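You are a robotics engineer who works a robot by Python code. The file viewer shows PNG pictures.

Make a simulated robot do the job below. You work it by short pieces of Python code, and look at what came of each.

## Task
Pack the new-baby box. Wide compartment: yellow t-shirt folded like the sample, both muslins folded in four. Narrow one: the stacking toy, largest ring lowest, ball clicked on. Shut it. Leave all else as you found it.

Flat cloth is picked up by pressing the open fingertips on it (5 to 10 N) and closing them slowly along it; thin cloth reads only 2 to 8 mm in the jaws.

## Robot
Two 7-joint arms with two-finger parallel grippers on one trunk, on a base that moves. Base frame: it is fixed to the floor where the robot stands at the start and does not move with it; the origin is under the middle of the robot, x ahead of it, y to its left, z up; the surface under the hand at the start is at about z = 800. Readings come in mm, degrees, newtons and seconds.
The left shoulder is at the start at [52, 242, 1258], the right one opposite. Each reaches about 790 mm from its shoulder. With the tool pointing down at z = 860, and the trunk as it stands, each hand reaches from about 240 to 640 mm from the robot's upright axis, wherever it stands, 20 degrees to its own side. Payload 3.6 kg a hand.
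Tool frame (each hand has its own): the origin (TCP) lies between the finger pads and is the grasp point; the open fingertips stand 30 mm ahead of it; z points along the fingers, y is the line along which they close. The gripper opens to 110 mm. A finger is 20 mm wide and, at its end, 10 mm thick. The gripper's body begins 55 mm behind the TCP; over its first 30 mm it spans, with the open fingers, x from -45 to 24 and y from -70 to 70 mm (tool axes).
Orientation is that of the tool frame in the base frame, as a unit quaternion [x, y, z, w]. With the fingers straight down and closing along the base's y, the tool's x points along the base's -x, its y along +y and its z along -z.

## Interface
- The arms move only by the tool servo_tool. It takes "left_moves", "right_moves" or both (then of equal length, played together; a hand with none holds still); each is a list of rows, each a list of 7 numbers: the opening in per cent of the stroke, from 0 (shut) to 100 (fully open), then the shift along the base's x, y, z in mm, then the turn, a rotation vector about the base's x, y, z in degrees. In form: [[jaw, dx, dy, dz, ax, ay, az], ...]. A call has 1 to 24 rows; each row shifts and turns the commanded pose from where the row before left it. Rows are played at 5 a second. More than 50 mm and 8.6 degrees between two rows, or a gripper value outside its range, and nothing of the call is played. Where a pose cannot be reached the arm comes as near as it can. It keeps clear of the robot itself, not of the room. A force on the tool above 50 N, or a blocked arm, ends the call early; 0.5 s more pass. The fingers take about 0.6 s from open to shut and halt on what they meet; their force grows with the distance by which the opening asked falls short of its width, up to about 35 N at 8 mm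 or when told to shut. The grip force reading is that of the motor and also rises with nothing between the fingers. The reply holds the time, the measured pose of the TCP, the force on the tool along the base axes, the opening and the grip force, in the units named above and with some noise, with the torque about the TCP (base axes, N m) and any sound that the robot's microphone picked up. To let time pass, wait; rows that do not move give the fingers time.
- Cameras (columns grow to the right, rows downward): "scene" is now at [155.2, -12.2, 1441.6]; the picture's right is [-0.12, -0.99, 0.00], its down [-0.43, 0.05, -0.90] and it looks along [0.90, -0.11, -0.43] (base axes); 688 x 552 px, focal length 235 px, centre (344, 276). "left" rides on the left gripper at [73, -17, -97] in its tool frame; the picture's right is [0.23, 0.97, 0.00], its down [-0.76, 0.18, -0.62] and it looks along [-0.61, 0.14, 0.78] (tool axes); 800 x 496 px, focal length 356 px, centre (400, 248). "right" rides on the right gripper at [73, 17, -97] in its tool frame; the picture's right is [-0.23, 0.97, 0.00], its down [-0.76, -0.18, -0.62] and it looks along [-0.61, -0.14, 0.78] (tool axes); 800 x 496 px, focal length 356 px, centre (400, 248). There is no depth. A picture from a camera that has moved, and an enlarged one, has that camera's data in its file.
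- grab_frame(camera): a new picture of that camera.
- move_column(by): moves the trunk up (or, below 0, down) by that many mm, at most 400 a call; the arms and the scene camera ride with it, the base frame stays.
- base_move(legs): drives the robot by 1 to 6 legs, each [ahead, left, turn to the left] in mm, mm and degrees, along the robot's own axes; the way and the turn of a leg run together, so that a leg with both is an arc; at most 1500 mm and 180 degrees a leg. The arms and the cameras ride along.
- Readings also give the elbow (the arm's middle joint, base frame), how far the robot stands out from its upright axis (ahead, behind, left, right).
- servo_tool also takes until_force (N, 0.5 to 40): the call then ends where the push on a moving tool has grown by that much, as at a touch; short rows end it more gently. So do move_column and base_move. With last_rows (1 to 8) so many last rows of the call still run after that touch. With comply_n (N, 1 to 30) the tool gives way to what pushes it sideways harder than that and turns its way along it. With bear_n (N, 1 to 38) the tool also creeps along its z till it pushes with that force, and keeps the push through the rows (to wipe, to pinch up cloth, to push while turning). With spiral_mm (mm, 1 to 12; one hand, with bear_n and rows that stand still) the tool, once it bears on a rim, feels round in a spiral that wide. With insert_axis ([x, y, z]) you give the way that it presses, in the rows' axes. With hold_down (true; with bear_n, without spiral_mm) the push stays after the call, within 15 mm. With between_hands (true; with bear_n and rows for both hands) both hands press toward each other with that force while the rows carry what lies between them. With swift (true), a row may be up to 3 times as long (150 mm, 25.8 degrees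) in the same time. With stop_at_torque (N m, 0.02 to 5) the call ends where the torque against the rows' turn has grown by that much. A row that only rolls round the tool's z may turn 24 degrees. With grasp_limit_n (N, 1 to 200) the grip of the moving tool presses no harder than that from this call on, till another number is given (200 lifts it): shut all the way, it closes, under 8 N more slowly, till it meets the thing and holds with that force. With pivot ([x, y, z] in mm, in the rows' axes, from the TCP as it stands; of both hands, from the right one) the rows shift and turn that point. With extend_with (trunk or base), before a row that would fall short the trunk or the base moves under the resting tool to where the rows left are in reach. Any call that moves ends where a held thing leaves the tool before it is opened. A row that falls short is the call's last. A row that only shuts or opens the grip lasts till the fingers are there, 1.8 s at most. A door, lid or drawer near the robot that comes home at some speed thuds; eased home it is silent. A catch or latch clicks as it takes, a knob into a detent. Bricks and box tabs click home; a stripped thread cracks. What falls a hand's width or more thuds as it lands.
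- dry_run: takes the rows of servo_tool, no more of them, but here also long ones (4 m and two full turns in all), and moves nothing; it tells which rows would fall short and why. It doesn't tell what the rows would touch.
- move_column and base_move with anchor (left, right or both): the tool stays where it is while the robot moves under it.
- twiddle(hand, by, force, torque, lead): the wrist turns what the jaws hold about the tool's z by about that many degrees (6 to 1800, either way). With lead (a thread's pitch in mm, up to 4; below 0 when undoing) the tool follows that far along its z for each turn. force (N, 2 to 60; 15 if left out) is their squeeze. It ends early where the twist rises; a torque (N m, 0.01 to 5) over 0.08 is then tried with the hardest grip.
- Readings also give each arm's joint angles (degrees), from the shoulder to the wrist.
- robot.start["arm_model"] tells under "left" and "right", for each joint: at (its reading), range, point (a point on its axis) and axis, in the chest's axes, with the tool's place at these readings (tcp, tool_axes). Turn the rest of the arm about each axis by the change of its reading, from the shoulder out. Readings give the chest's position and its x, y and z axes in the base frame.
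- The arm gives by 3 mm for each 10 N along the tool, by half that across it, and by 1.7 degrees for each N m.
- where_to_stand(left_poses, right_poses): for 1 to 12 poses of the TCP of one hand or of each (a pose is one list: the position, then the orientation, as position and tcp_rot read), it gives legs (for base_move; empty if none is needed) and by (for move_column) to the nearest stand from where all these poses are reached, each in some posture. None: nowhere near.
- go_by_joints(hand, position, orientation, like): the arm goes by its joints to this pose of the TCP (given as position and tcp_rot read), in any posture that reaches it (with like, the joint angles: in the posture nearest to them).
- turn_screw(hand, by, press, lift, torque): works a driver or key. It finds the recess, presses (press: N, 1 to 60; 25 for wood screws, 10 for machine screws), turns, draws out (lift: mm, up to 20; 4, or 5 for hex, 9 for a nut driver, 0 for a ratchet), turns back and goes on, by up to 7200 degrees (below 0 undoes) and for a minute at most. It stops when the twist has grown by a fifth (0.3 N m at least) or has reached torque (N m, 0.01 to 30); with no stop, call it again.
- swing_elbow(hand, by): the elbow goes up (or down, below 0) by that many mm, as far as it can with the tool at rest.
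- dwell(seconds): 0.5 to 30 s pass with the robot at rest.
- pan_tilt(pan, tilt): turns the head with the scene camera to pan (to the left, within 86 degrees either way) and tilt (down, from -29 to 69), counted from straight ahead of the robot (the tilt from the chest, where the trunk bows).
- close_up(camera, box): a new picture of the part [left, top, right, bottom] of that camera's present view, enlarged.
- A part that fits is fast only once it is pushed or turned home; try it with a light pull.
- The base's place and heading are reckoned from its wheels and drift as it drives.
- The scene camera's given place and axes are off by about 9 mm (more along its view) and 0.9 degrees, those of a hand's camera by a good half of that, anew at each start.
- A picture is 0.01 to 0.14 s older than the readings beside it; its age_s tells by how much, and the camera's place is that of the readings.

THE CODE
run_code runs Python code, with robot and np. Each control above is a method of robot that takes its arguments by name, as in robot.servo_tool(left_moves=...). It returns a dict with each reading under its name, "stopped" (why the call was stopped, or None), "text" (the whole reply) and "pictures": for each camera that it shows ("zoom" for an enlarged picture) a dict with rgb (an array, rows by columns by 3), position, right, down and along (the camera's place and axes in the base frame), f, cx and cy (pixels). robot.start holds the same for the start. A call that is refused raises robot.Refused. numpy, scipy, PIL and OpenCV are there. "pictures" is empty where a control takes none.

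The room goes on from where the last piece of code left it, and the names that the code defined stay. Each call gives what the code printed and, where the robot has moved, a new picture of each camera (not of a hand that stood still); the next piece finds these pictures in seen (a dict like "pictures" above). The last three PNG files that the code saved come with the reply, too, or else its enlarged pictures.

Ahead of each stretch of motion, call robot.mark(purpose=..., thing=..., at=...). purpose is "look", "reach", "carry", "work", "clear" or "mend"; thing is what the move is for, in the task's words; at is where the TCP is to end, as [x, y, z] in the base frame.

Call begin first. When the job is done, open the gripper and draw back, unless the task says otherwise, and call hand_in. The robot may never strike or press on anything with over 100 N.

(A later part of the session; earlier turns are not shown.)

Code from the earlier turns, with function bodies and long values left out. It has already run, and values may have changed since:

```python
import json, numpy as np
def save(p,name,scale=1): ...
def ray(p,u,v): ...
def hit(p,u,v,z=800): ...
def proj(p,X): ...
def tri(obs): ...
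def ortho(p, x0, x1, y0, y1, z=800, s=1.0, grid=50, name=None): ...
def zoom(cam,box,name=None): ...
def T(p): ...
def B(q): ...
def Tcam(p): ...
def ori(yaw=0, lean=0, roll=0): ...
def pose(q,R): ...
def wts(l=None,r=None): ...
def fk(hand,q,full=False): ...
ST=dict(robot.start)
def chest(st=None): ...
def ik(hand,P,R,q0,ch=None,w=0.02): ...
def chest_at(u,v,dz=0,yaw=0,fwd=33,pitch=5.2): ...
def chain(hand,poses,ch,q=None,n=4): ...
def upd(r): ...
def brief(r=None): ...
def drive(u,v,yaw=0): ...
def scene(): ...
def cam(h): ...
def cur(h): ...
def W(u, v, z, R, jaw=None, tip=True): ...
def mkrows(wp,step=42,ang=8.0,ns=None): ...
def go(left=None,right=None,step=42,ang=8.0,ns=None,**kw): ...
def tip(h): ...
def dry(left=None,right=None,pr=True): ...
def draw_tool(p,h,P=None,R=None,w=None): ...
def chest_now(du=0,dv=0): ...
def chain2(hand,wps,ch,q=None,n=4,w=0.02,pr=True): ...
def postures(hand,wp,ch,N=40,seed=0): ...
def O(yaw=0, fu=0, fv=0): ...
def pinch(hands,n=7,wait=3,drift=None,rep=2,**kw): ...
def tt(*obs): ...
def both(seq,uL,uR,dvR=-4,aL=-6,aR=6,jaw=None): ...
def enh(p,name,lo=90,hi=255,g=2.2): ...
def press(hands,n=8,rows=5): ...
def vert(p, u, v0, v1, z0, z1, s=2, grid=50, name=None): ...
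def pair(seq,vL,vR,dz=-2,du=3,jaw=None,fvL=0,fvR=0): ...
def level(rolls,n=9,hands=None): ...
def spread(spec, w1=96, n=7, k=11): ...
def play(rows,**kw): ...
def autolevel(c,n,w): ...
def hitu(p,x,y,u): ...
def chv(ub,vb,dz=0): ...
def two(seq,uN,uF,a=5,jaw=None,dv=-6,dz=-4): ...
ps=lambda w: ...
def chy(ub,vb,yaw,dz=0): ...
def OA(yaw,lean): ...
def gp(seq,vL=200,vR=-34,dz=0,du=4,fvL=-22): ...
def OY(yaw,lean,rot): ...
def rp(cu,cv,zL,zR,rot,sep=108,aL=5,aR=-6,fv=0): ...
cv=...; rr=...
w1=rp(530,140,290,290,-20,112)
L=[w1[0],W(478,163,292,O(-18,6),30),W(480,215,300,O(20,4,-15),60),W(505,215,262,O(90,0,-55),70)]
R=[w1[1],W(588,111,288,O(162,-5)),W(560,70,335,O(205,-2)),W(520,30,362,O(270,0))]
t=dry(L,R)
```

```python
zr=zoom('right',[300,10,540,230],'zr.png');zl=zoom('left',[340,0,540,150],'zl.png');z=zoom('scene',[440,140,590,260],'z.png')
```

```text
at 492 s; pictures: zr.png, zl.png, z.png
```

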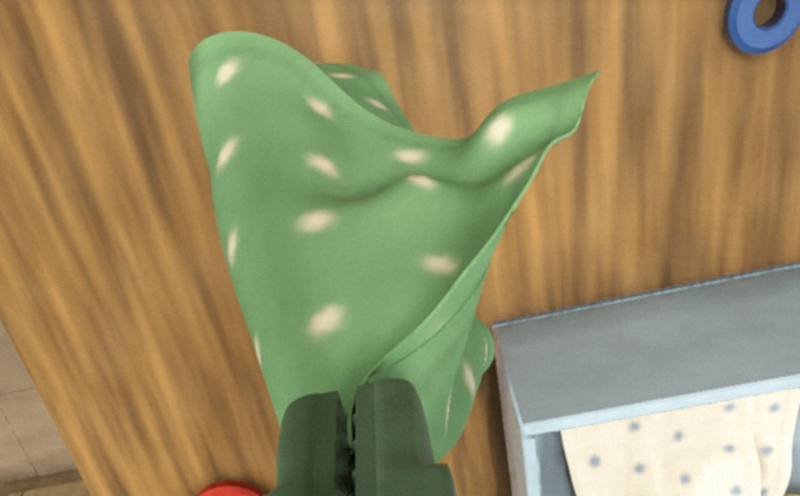

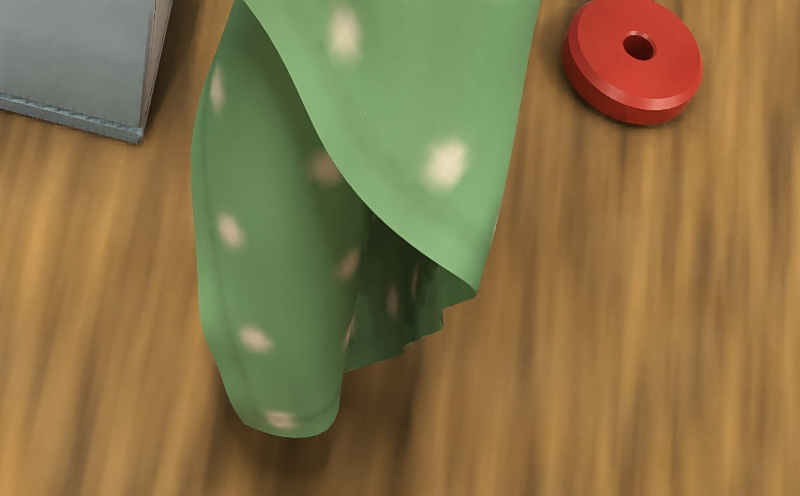

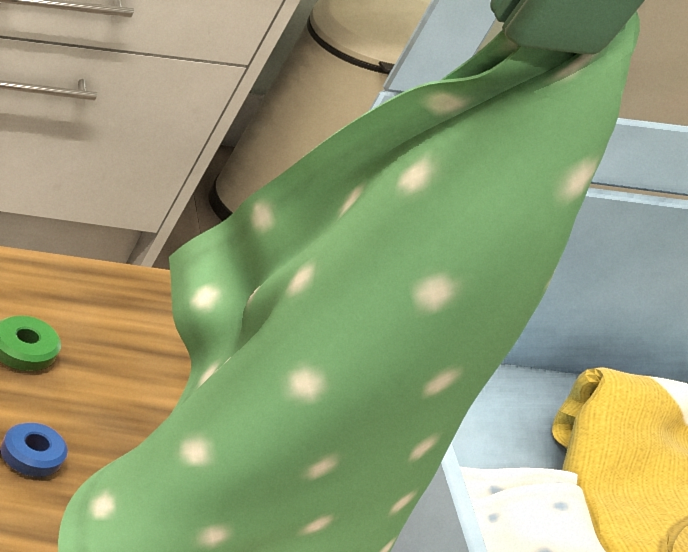

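```python
E=tt((zr,598,72),(z,169,257));print(E)
print('dot',tt((zr,498,130),(z,205,297)),tt((zr,520,170),(z,262,215)),tt((zr,410,157),(z,207,373)),tt((zr,228,72),(z,103,505)))
for xy in[(598,72),(510,100),(465,138),(420,133),(578,128),(545,150)]: print(xy,[T(hit(zr,*xy,800+zz)).round() for zz in(220,240,260)])
print(tip('left'),tip('right'))
```

```text
(array([593.7,  52.5, 231. ]), [array([ 1.6, -8.3]), array([5.8, 1. ])])
dot (array([563.8,  45.5, 237.2]), [array([ 1. , -7.8]), array([6.2, 0.8])]) (array([564.6,  43. , 271.1]), [array([ 1.2, -9.4]), array([7.5, 0.5])]) (array([538. ,  41.5, 224.9]), [array([ 0.6, -7.9]), array([7., 1.])]) (array([487.1,  72.6, 203.3]), [array([-0.1, -4.6]), array([3.8, 0.9])])
(598, 72) [array([ 596.,   48., 1020.]), array([ 591.,   52., 1040.]), array([ 587.,   56., 1060.])]
(510, 100) [array([ 570.,   47., 1020.]), array([ 567.,   51., 1040.]), array([ 565.,   55., 1060.])]
(465, 138) [array([ 555.,   40., 1020.]), array([ 554.,   44., 1040.]), array([ 552.,   49., 1060.])]
(420, 133) [array([ 542.,   44., 1020.]), array([ 541.,   48., 1040.]), array([ 541.,   53., 1060.])]
(578, 128) [array([ 589.,   34., 1020.]), array([ 585.,   40., 1040.]), array([ 581.,   44., 1060.])]
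(545, 150) [array([ 579.,   30., 1020.]), array([ 576.,   36., 1040.]), array([ 572.,   41., 1060.])]
[505.1 215.4 262.6] [519.2  30.2 362.4]
at 492 s; pictures: none, as the robot has not moved
```

```python
R=[W(520,30,362,O(308)),W(520,30,362,O(347))]
L=[W(508,195,255,OA(90,55),46),W(510,160,250,OA(90,58),38)]
t=dry(L,R)
if 'every row' in t:
    robot.mark(purpose='reach',thing='green muslin: free corner',at=[float(x) for x in L[-1][0]])
    r=go(L,R,step=14,ang=6)
    upd(robot.dwell(seconds=2.5))
    zr=zoom('right',[300,10,540,230],'zr.png');zl=zoom('left',[290,0,530,220],'zl.png');z=zoom('scene',[390,150,560,286],'z.png')
```

```text
every row is in reach
at 497 s; pictures: scene, right, left, zr.png, zl.png, z.png
```

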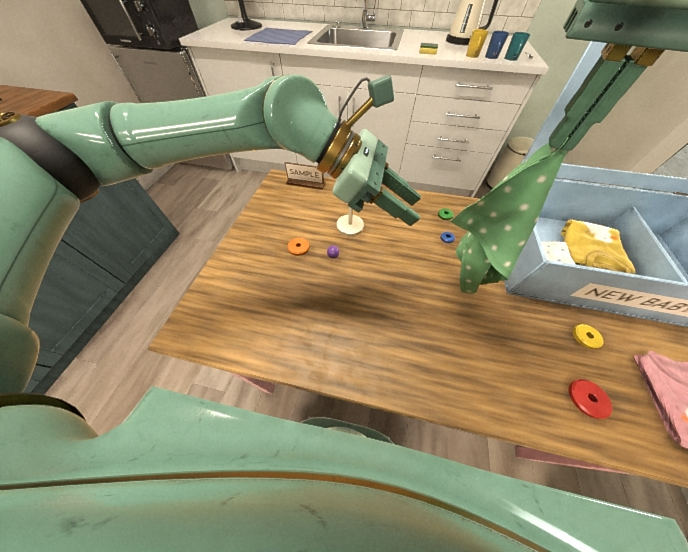

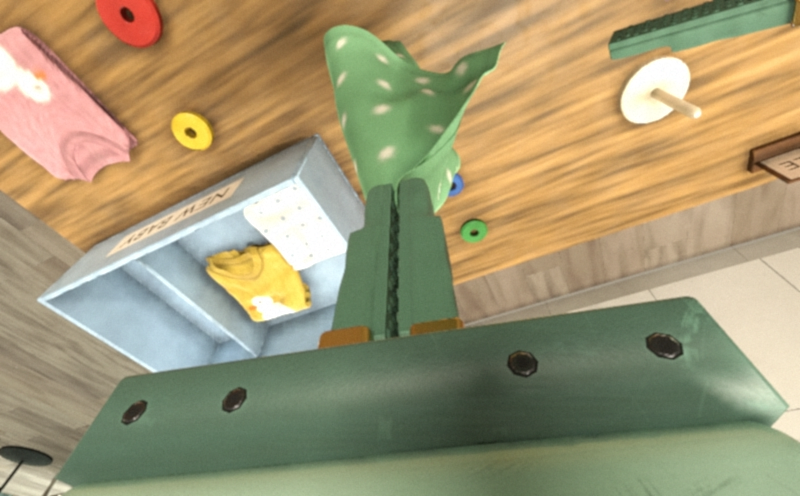

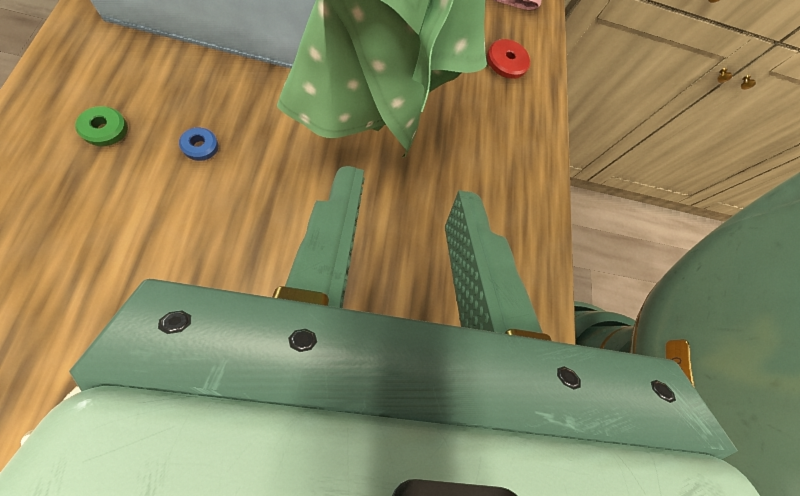

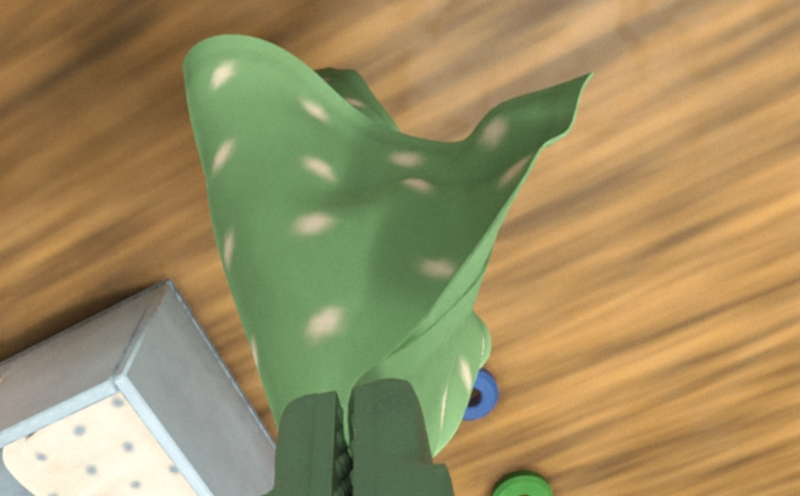

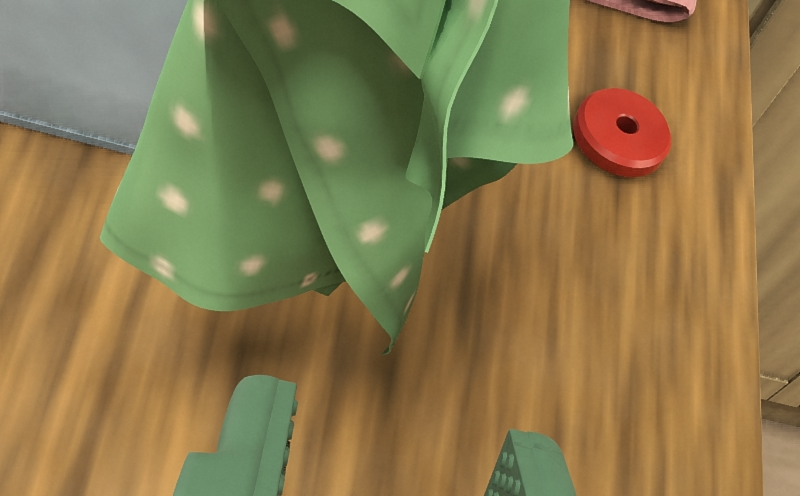

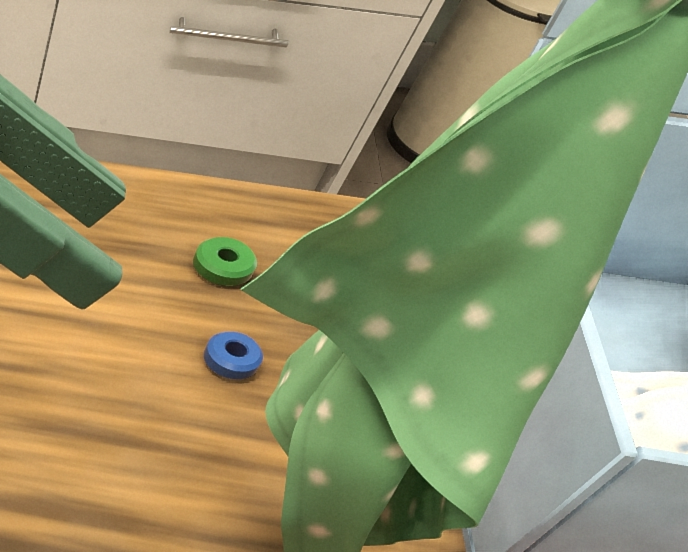

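```python
E2=tt((zl,428,252),(z,241,289));F2=tt((zl,296,381),(z,125,191));print(E2,F2)
P_,R_=cur('left');fc=T(P_+R_.apply([10,-ST['left_gripper_width']/2,30]));fc[2]-=800;print('model corner',fc)
Eq=E2[0]-F2[0]+fc;print('E in L frame',Eq,tip('left'))
for xy in[(428,252),(440,205),(445,120),(410,180),(420,78)]: print(xy,[T(hit(zl,*xy,800+zz)).round() for zz in(215,235,255)])
for xy in[(241,289),(300,240),(330,332),(285,312)]: print(xy,hitu(z,*xy,E2[0][0]))
```

```text
(array([504.9, 107.7, 241.2]), [array([0.1, 0.8]), array([ 0.4, -0.2])]) (array([527.7, 156.9, 260.2]), [array([0.1, 0.1]), array([ 0., -0.])])
model corner [529.5 154.5 258.2]
E in L frame [506.7 105.3 239.2] [510.3 159.9 249.8]
(428, 252) [array([ 500.,   84., 1015.]), array([ 504.,  102., 1035.]), array([ 507.,  120., 1055.])]
(440, 205) [array([ 499.,   69., 1015.]), array([ 502.,   88., 1035.]), array([ 506.,  108., 1055.])]
(445, 120) [array([ 500.,   39., 1015.]), array([ 504.,   62., 1035.]), array([ 507.,   86., 1055.])]
(410, 180) [array([ 508.,   63., 1015.]), array([ 510.,   83., 1035.]), array([ 513.,  103., 1055.])]
(420, 78) [array([ 509.,   27., 1015.]), array([ 511.,   51., 1035.]), array([ 514.,   76., 1055.])]
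(241, 289) [504.9 107.8 241.1]
(300, 240) [504.9  96.7 266.5]
(330, 332) [504.9  69.3 226.7]
(285, 312) [504.9  88.6 233.2]
at 497 s; pictures: none, as the robot has not moved
```

```python
L=[W(507,122,242,OA(90,58),32),W(506.5,82,239,OA(90,58),32)]
t=dry(L,None)
if 'every row' in t:
    r=go(L,None,step=[16,11])
    zl=zoom('left',[290,80,530,280],'zl.png');z=zoom('scene',[420,170,520,250],'z.png')
```

```text
every row is in reach
at 499 s; pictures: scene, left, zl.png, z.png
```

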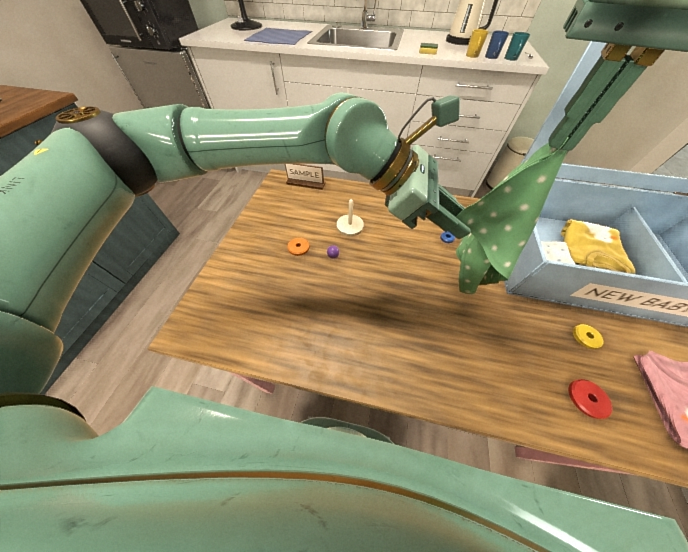

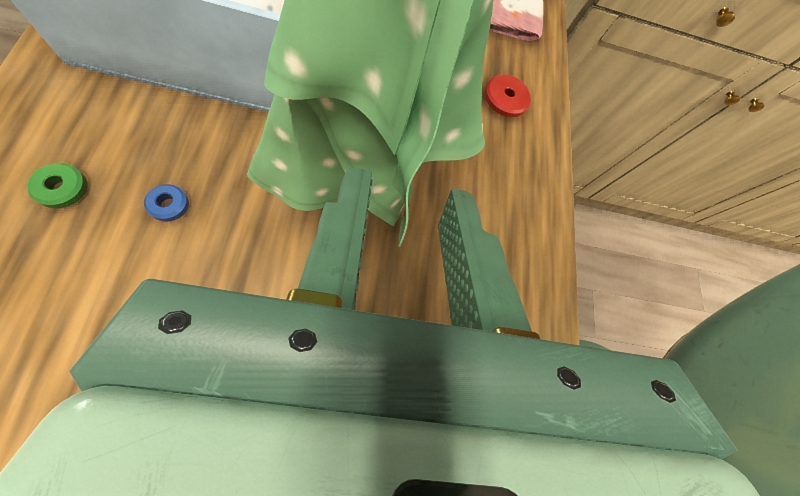

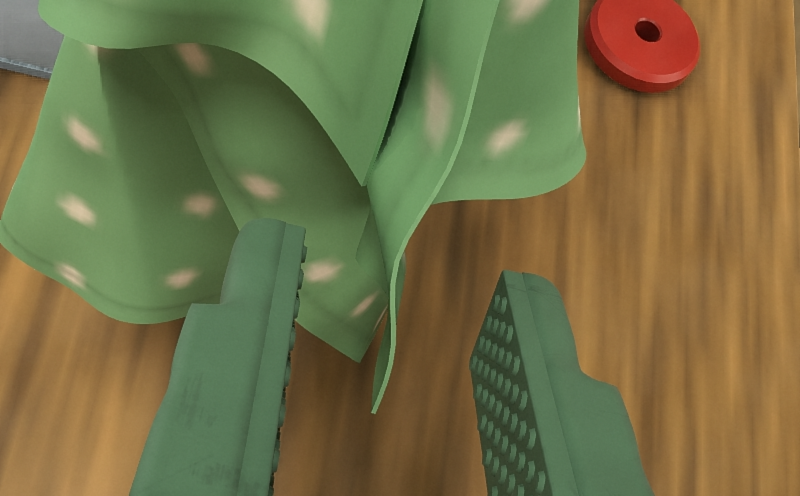

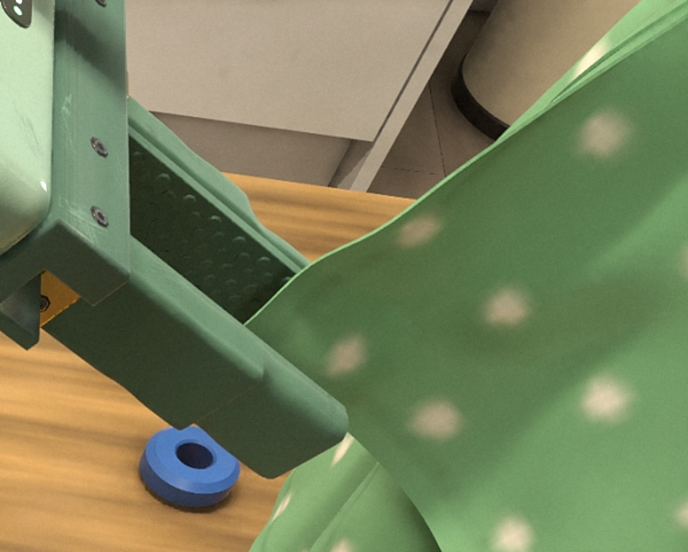

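```python
r=play({'left':[[14,0,0,0,0,0,0],[0,0,0,0,0,0,0],[0,0,0,0,0,0,0]]})
print(ST['left_gripper_width'],ST['left_finger_force'])
L=[W(505,118,295,OA(90,48)),W(503,136,365,OA(90,30)),W(503,137,370,OA(90,28)),W(490,190,425,OA(90,0))]
R=[W(518,25,362,O(340)),W(515,22,348,O(325,0,10)),W(515,20,350,O(322,0,11),30),W(505,-15,290,OA(-90,45),36)]
t=dry(L,R)
if 'every row' in t and ST['left_finger_force']>15:
    robot.mark(purpose='work',thing='green muslin: hang it by the corner',at=[float(x) for x in L[-1][0]])
    r=go(L,R,step=[22,22,5,22],ns=[0,0,2,0])
    upd(robot.dwell(seconds=2.5))
    brief()
    zl=zoom('left',[290,0,530,220],'zl.png');z=zoom('scene',[300,130,520,306],'z.png')
```

```text
2.0 35.8
every row is in reach
left T [ 489.1  190.2 1254.7] z [ 0. -0. -1.] x [-0. -1.  0.] w 2.0 gf 35.3 F [-0.5, -0.1, -1.2] q [ 147    5 -104   70  -85  121  -70]
right T [ 504.8  -35.6 1111.3] z [ 0.    0.71 -0.71] x [-0.    0.71  0.71] w 35.9 gf 0.1 F [-1.2, -0.9, 0.0] q [113  68 -90 106 -71  85 -78]
t 507.1 stopped: None base [ 37.6 191.4] 13.5 chest [ 102.4  190.6 1162.1] pitch 9.9
at 508 s; pictures: scene, right, left, zl.png, z.png
```

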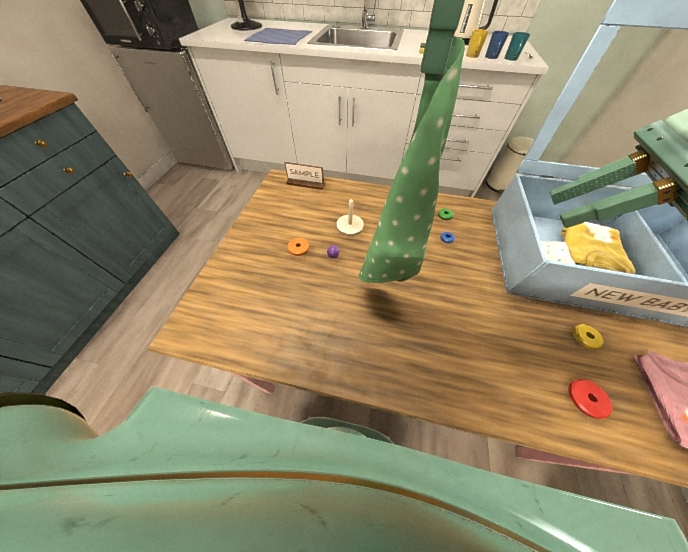

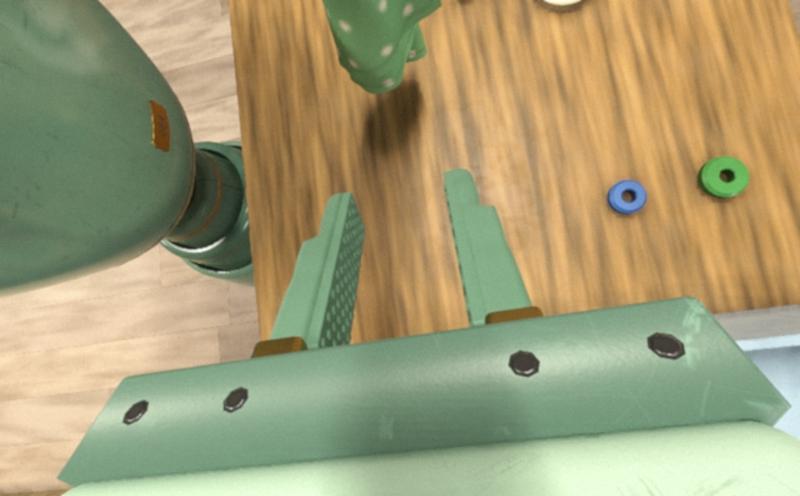

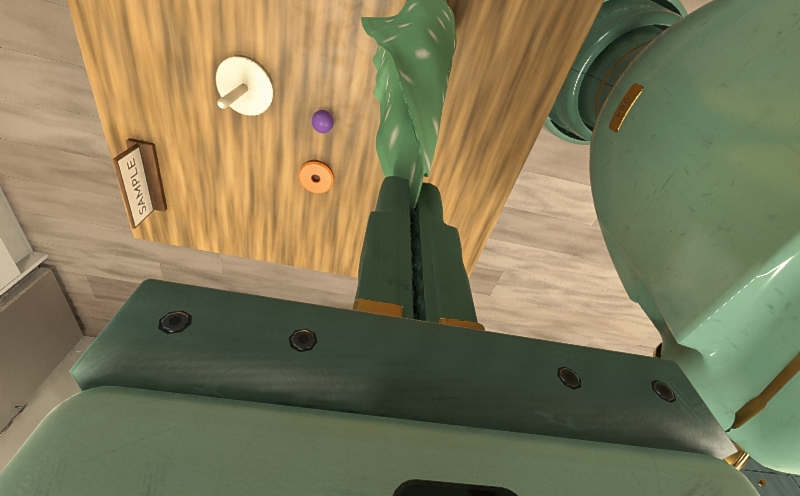

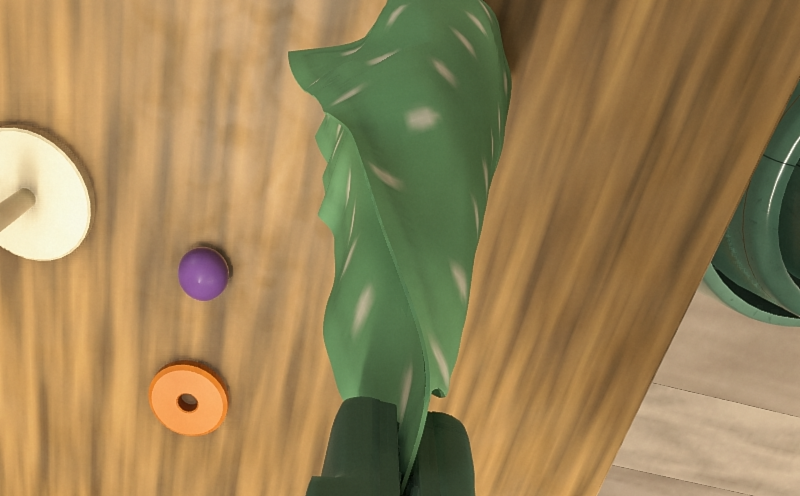

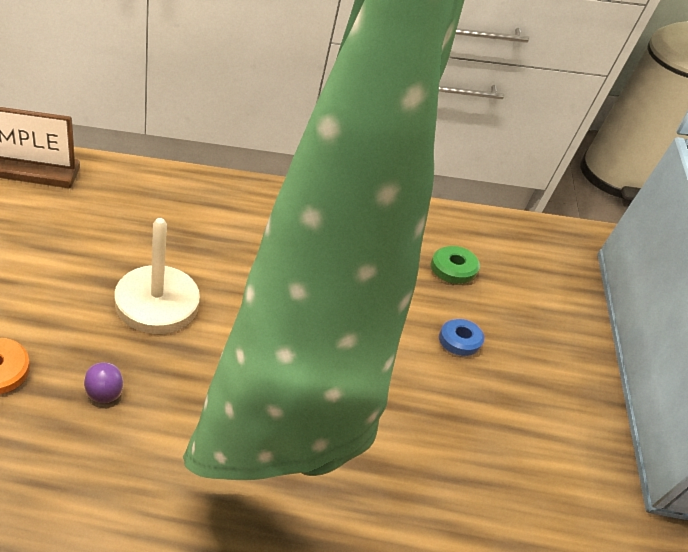

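```python
pr=cam('right');zr=zoom('right',[310,0,470,110],'zr.png')
F_=tt((zl,289,51),(pr,441,4));print(F_)
for xy in[(289,51),(330,46),(365,38),(385,5),(305,90),(330,115),(320,215)]: print(xy,[T(hit(zl,*xy,800+zz)).round() for zz in(130,160,190,230)])
```

```text
(array([540.4, 164.7, 170.3]), [array([-17.3,  -5.4]), array([-8.9,  2.6])])
(289, 51) [array([536., 170., 930.]), array([534., 166., 960.]), array([532., 162., 990.]), array([ 529.,  158., 1030.])]
(330, 46) [array([519., 164., 930.]), array([518., 161., 960.]), array([517., 157., 990.]), array([ 516.,  153., 1030.])]
(365, 38) [array([504., 158., 930.]), array([504., 155., 960.]), array([504., 152., 990.]), array([ 505.,  148., 1030.])]
(385, 5) [array([498., 144., 930.]), array([499., 142., 960.]), array([499., 140., 990.]), array([ 500.,  138., 1030.])]
(305, 90) [array([527., 183., 930.]), array([525., 179., 960.]), array([524., 174., 990.]), array([ 522.,  168., 1030.])]
(330, 115) [array([514., 191., 930.]), array([513., 186., 960.]), array([512., 180., 990.]), array([ 512.,  173., 1030.])]
(320, 215) [array([510., 236., 930.]), array([510., 227., 960.]), array([510., 219., 990.]), array([ 509.,  208., 1030.])]
at 509 s; pictures: zr.png
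```

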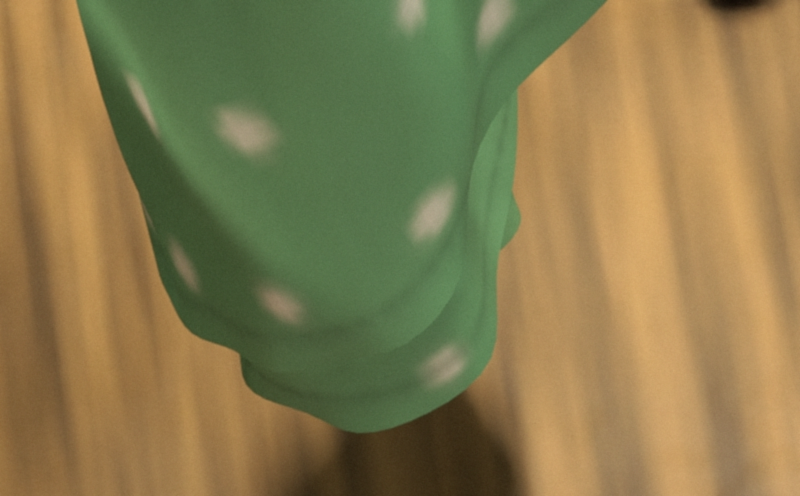

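```python
az=-75;a_=np.array([-np.cos(np.radians(az)),-np.sin(np.radians(az))]);n_=np.array([a_[1],-a_[0]])
L=[W(495,190,425,O(42)),W(500,190,425,O(-5))]
R=[W(498,30,225,OA(-82,52),36),W(488,88,186,OA(az,55),36)]
t=dry(L,R)
if 'every row' in t:
    robot.mark(purpose='reach',thing='green muslin: second corner',at=[float(x) for x in R[-1][0]])
    r=go(L,R,step=14,ang=6)
    upd(robot.dwell(seconds=2.5))
    zr=zoom('right',[290,30,520,230],'zr.png');zl=zoom('left',[290,0,530,210],'zl.png');z=zoom('scene',[370,220,490,316],'z.png')
```

```text
every row is in reach
at 515 s; pictures: scene, right, left, zr.png, zl.png, z.png
```

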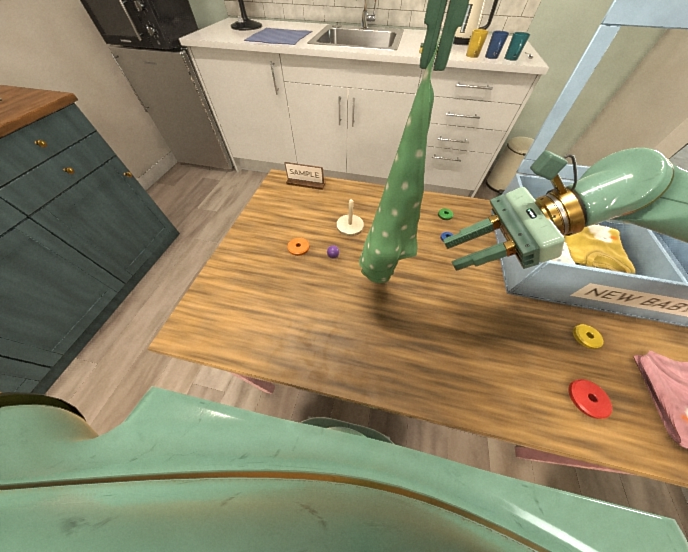

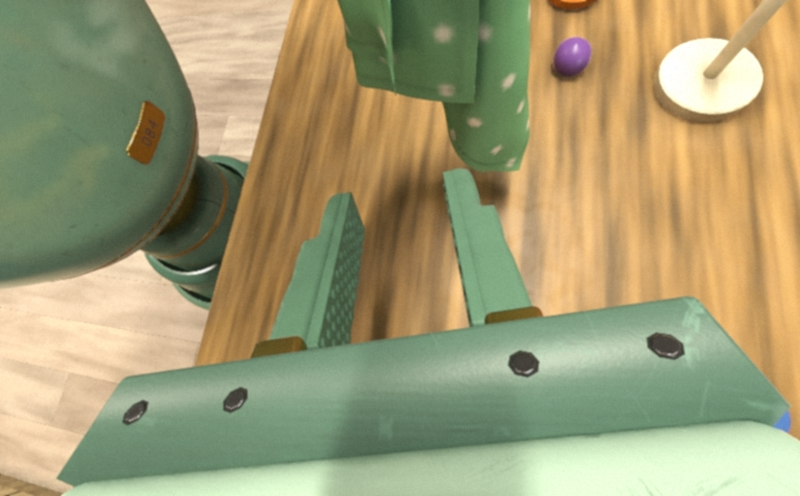

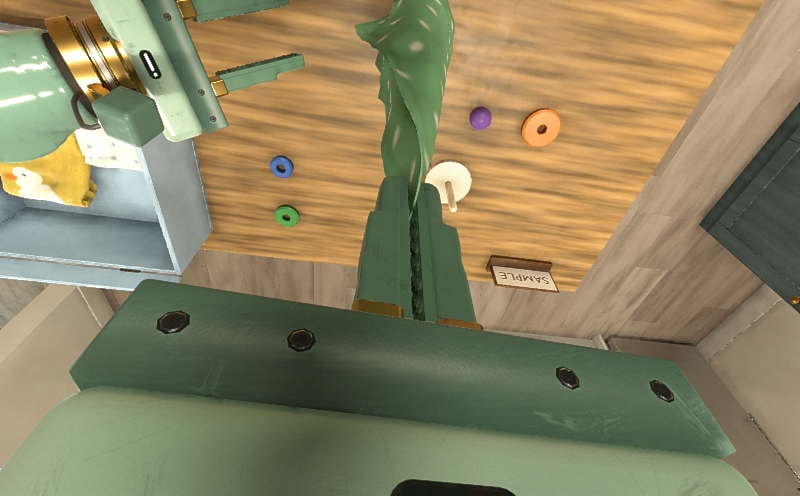

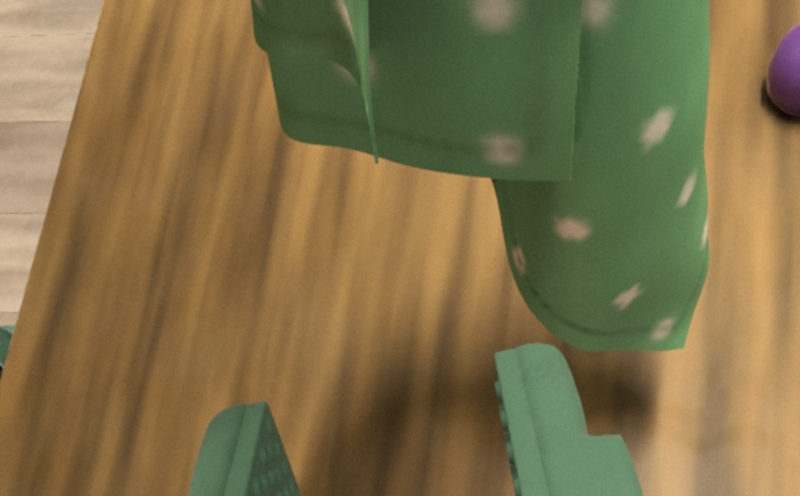

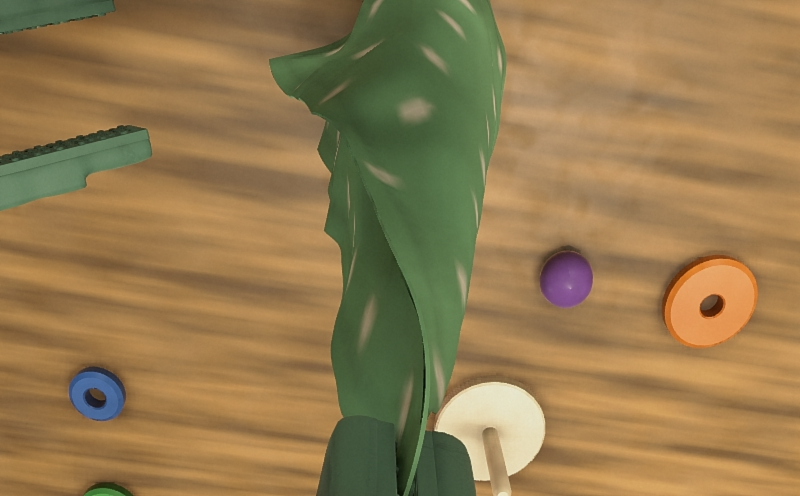

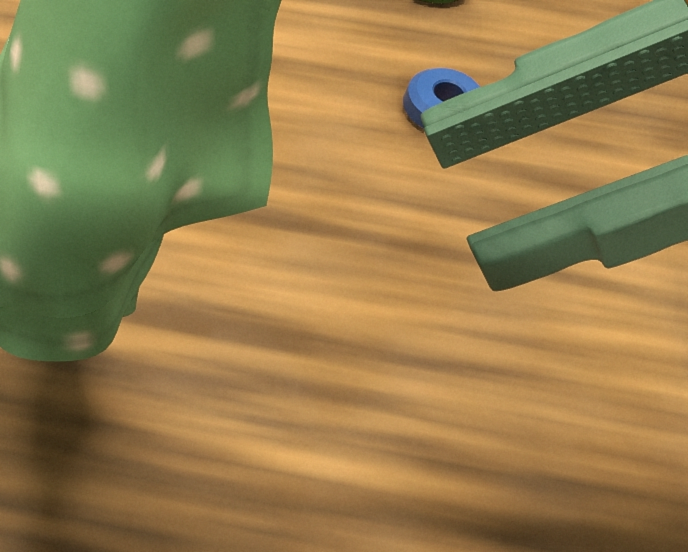

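```python
D2=tt((zr,377,162),(z,267,205));F2=tt((zr,496,352),(z,423,126));print(D2,F2)
P_,R_=cur('right');fc=T(P_+R_.apply([10,18,30]));fc[2]-=800;print('model corner',fc)
Dq=D2[0]-F2[0]+fc;print('D in R frame',Dq,tip('right'))
dd=Dq-tip('right');print('along',dd[:2]@a_,'lateral',dd[:2]@n_)
for xy in[(377,162),(370,90),(365,10),(350,80)]:
    for zz in(160,180,200):
        X=T(hit(zr,*xy,800+zz));dd=X-tip('right');print(xy,zz,'along %.0f lateral %.1f'%(dd[:2]@a_,dd[:2]@n_))
print('sheet behind',tt((zr,571,180),(zl,325,232)),tt((zr,503,150),(zl,320,150)))
for xy in[(267,205),(200,222),(165,233),(272,150)]: print(xy,hitu(z,*xy,D2[0][0]-3))
```

```text
(array([477.8, 140.8, 180.9]), [array([ 1.5, -2.2]), array([1.1, 1.3])]) (array([506.3,  98.1, 192.6]), [array([  9.8, -12.7]), array([5.7, 6.3])])
model corner [503.4  97.2 194. ]
D in R frame [474.9 139.9 182.3] [487.6  87.1 185.7]
along 54.287885500864874 lateral 1.3983875875418934
(377, 162) 160 along 72 lateral 2.2
(377, 162) 180 along 55 lateral 3.9
(377, 162) 200 along 38 lateral 5.7
(370, 90) 160 along 91 lateral 3.1
(370, 90) 180 along 72 lateral 4.8
(370, 90) 200 along 52 lateral 6.4
(365, 10) 160 along 113 lateral 4.8
(365, 10) 180 along 91 lateral 6.2
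(365, 10) 200 along 69 lateral 7.7
(350, 80) 160 along 95 lateral -1.0
(350, 80) 180 along 75 lateral 1.2
(350, 80) 200 along 55 lateral 3.4
sheet behind (array([526.1, 166.7, 151.8]), [array([ 67.4, -35.6]), array([ -9.5, -36.6])]) (array([502.1, 165.2, 155.9]), [array([ 21.8, -10.4]), array([ -3.2, -13.1])])
(267, 205) [474.8 142.  184.9]
(200, 222) [474.8 158.7 172.3]
(165, 233) [474.8 167.7 164.4]
(272, 150) [474.8 146.4 208. ]
at 515 s; pictures: none, as the robot has not moved
```

```python
t0=tip('right')[:2]
P1=t0+38*a_+2.5*n_;P2=t0+74*a_+2.5*n_
R=[W(*P1,181,OA(az,55),28),W(*P2,179,OA(az,55),28)]
t=dry(None,R)
if 'every row' in t:
    r=go(None,R,step=[16,10])
    zr=zoom('right',[290,80,520,280],'zr.png');z=zoom('scene',[380,220,470,292],'z.png')
```

```text
every row is in reach
at 518 s; pictures: scene, right, zr.png, z.png
```

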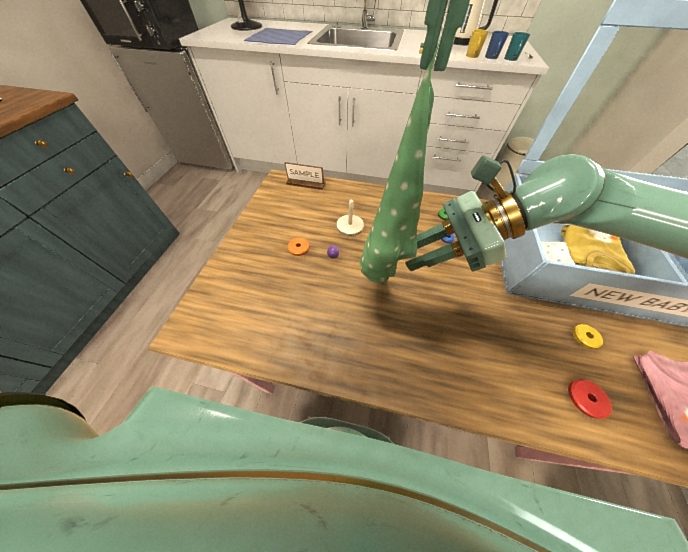

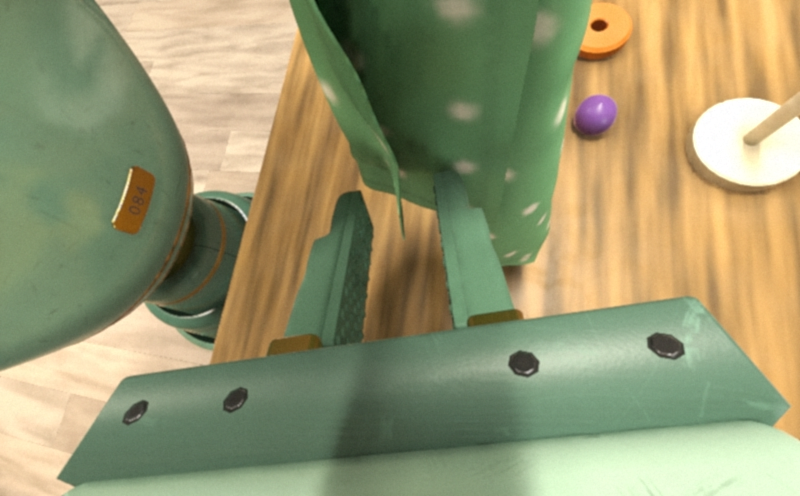

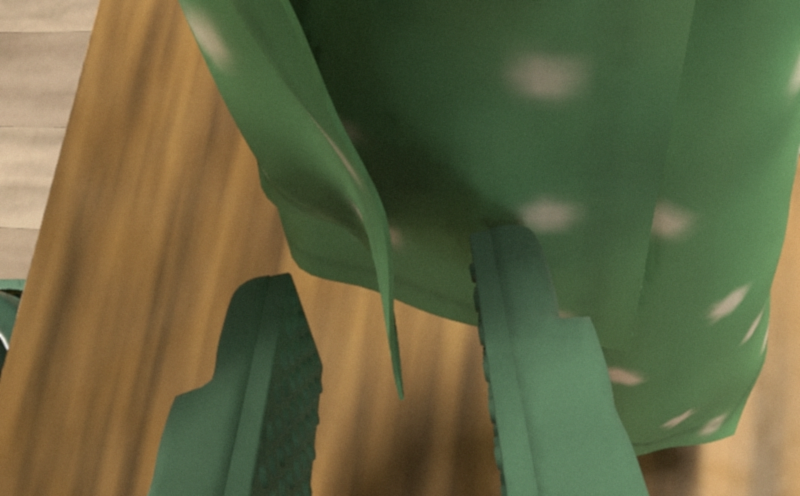

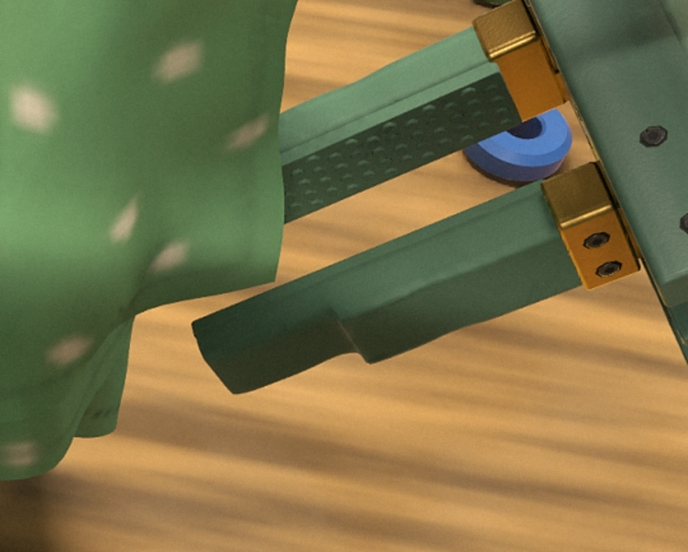

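```python
r=play({'right':[[12,0,0,0,0,0,0],[0,0,0,0,0,0,0],[0,0,0,0,0,0,0]]})
print(ST['right_gripper_width'],ST['right_finger_force'])
R=[W(485,105,190,OA(-77,55)),W(515,35,222,OA(-82,42)),W(570,-20,268,OA(-87,20)),W(640,-38,298,O(-90,12,0))]
L=[W(505,192,412,O(15)),W(525,195,392,O(45)),W(572,200,352,O(72,6)),W(636,203,301,O(90,12,0))]
for l,r_ in zip(L,R): print(np.linalg.norm((l[0]+l[1].apply([0,0,30]))-(r_[0]+r_[1].apply([0,0,30]))).round())
t=dry(L,R)
if 'every row' in t and ST['right_finger_force']>15:
    robot.mark(purpose='work',thing='green muslin: hang it open by one edge',at=[float(x) for x in R[-1][0]])
    r=go(L,R,step=24)
    upd(robot.dwell(seconds=1))
    brief()
    z1=zoom('scene',[340,120,560,296],'z.png')
```

```text
2.0 34.9
239.0
234.0
235.0
241.0
every row is in reach
left T [ 629.7  203.2 1130.3] z [ 0.21  0.   -0.98] x [-0. -1. -0.] w 2.0 gf 35.4 F [-0.3, 0.1, -1.0] q [ 129    2 -110   61  -96   99  -66]
right T [ 634.1  -38.1 1127.6] z [ 0.21  0.   -0.98] x [-0.01  1.   -0.  ] w 1.6 gf 34.7 F [-0.6, -0.5, 0.1] q [ 131   35 -112   80 -103  100  -80]
t 523.9 stopped: None base [ 37.6 191.4] 13.5 chest [ 102.3  190.6 1162.7] pitch 9.8
at 524 s; pictures: scene, right, left, z.png
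```

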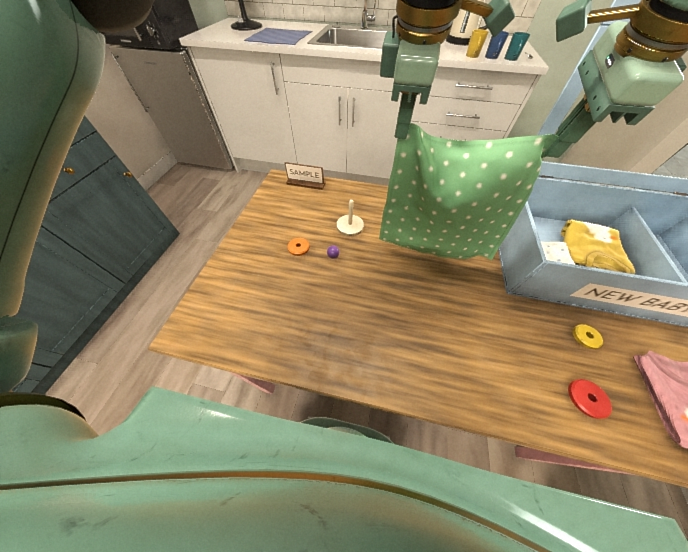

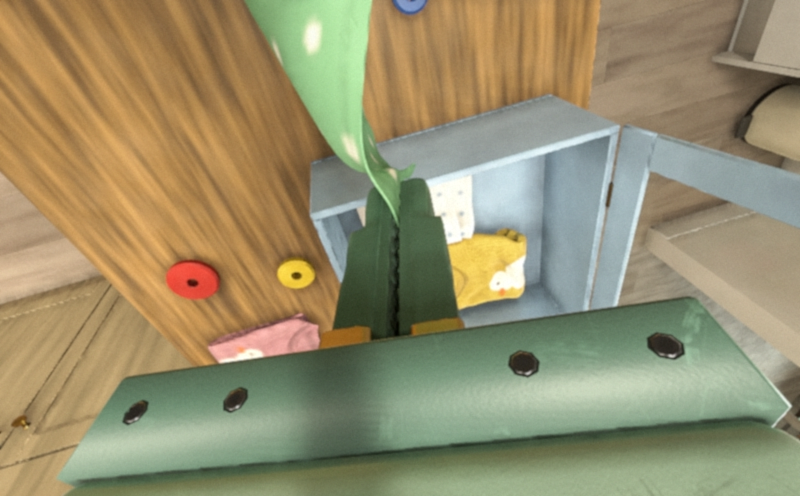

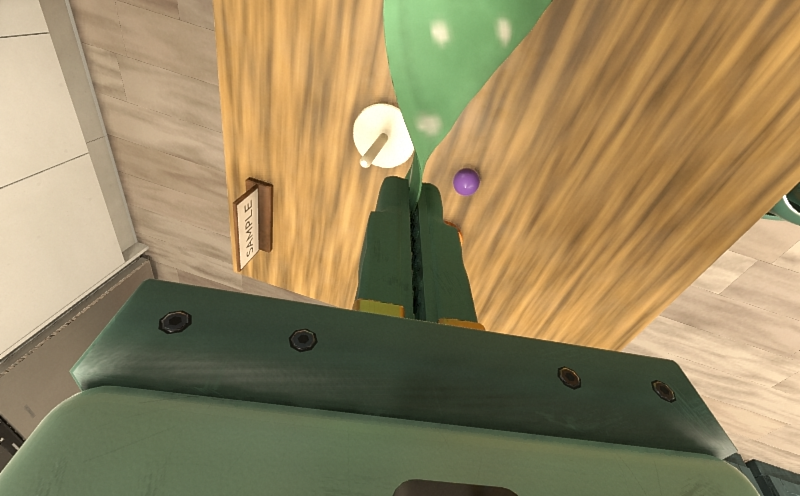

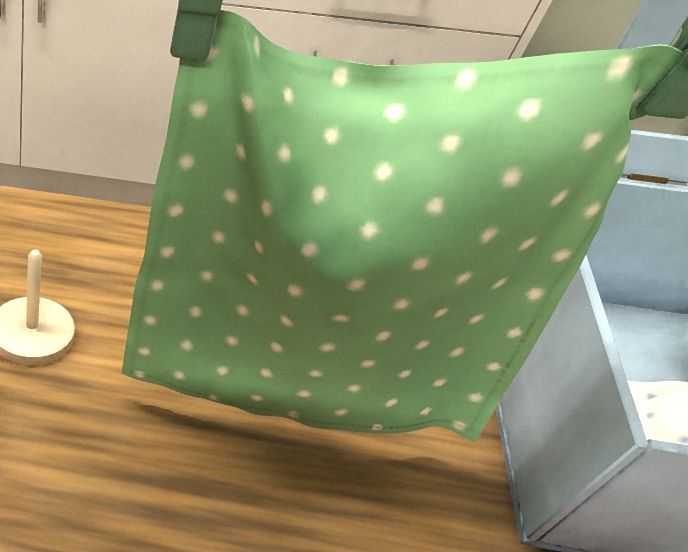

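```python
L=[W(636,222,299,O(90,12,0))];R=[W(640,-41,296,O(-90,12,0))]
r=go(L,R,step=7)
brief()
z1=zoom('scene',[340,120,560,296],'z.png')
```

```text
left T [ 630.1  222.3 1127.7] z [ 0.21  0.   -0.98] x [-0. -1. -0.] w 2.0 gf 35.3 F [-0.5, 0.0, -0.9] q [ 129    6 -110   65  -96   98  -66]
right T [ 633.9  -41.1 1124.8] z [ 0.2  -0.01 -0.98] x [ 0.01  1.   -0.  ] w 1.6 gf 35.1 F [-0.5, -0.7, 0.0] q [ 131   36 -112   81 -104  100  -79]
t 526.8 stopped: None base [ 37.6 191.4] 13.5 chest [ 102.3  190.7 1162.7] pitch 9.8
at 527 s; pictures: scene, right, left, z.png
```

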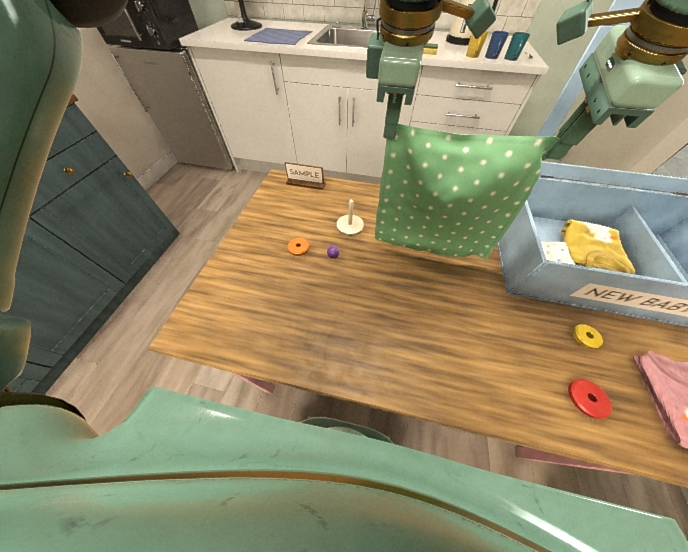

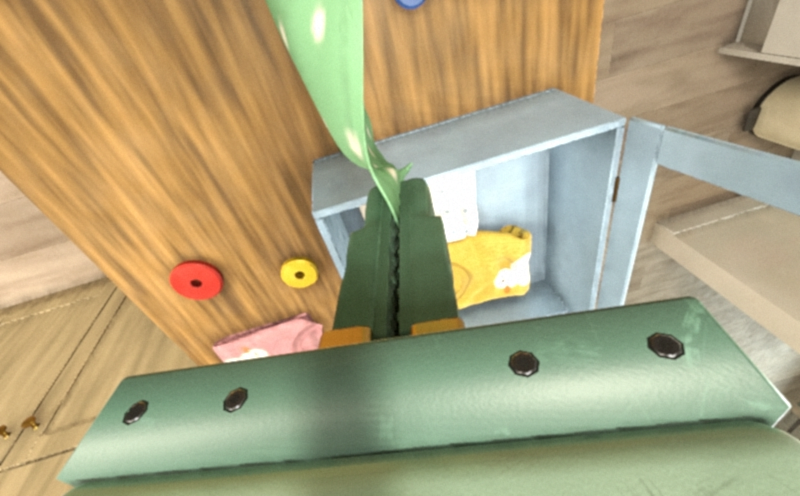

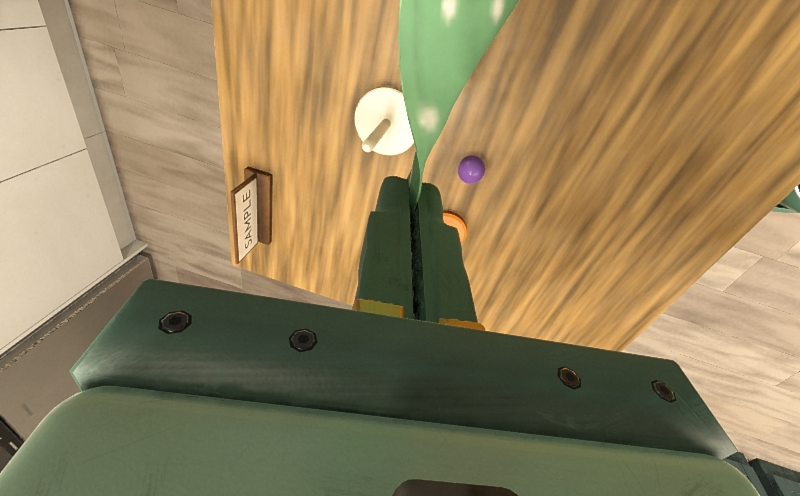

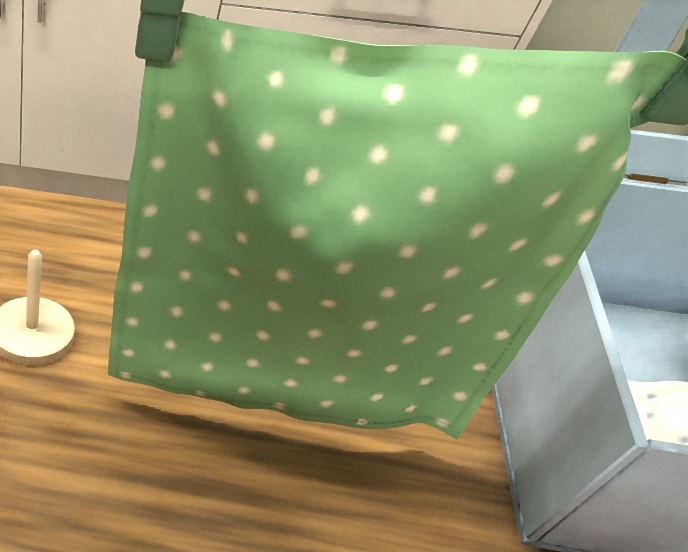

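```python
L,R=gp([(630,277,12),(555,257,12),(525,239,12)],vL=227,vR=-42,dz=-3,fvL=0)
t=dry(L,R)
if 'every row' in t:
    robot.mark(purpose='work',thing='green muslin: fold in half',at=[float(x) for x in L[-1][0]])
    r=go(L,R,step=[12,16,16])
    brief()
    z1=zoom('scene',[340,150,580,342],'z.png')
```

```text
every row is in reach
left T [ 518.2  226.9 1069. ] z [ 0.21 -0.   -0.98] x [ 0.01 -1.    0.  ] w 2.0 gf 35.0 F [-0.3, 0.4, -0.4] q [ 129   17 -107  102 -102   89  -36]
right T [ 522.3  -42.7 1066. ] z [ 0.21  0.01 -0.98] x [-0.    1.    0.01] w 1.6 gf 35.1 F [-0.4, -0.1, 0.4] q [ 132   52 -113  115 -109   94  -58]
t 529.6 stopped: None base [ 37.6 191.4] 13.5 chest [ 102.1  190.6 1163.4] pitch 9.8
at 530 s; pictures: scene, right, left, z.png
```

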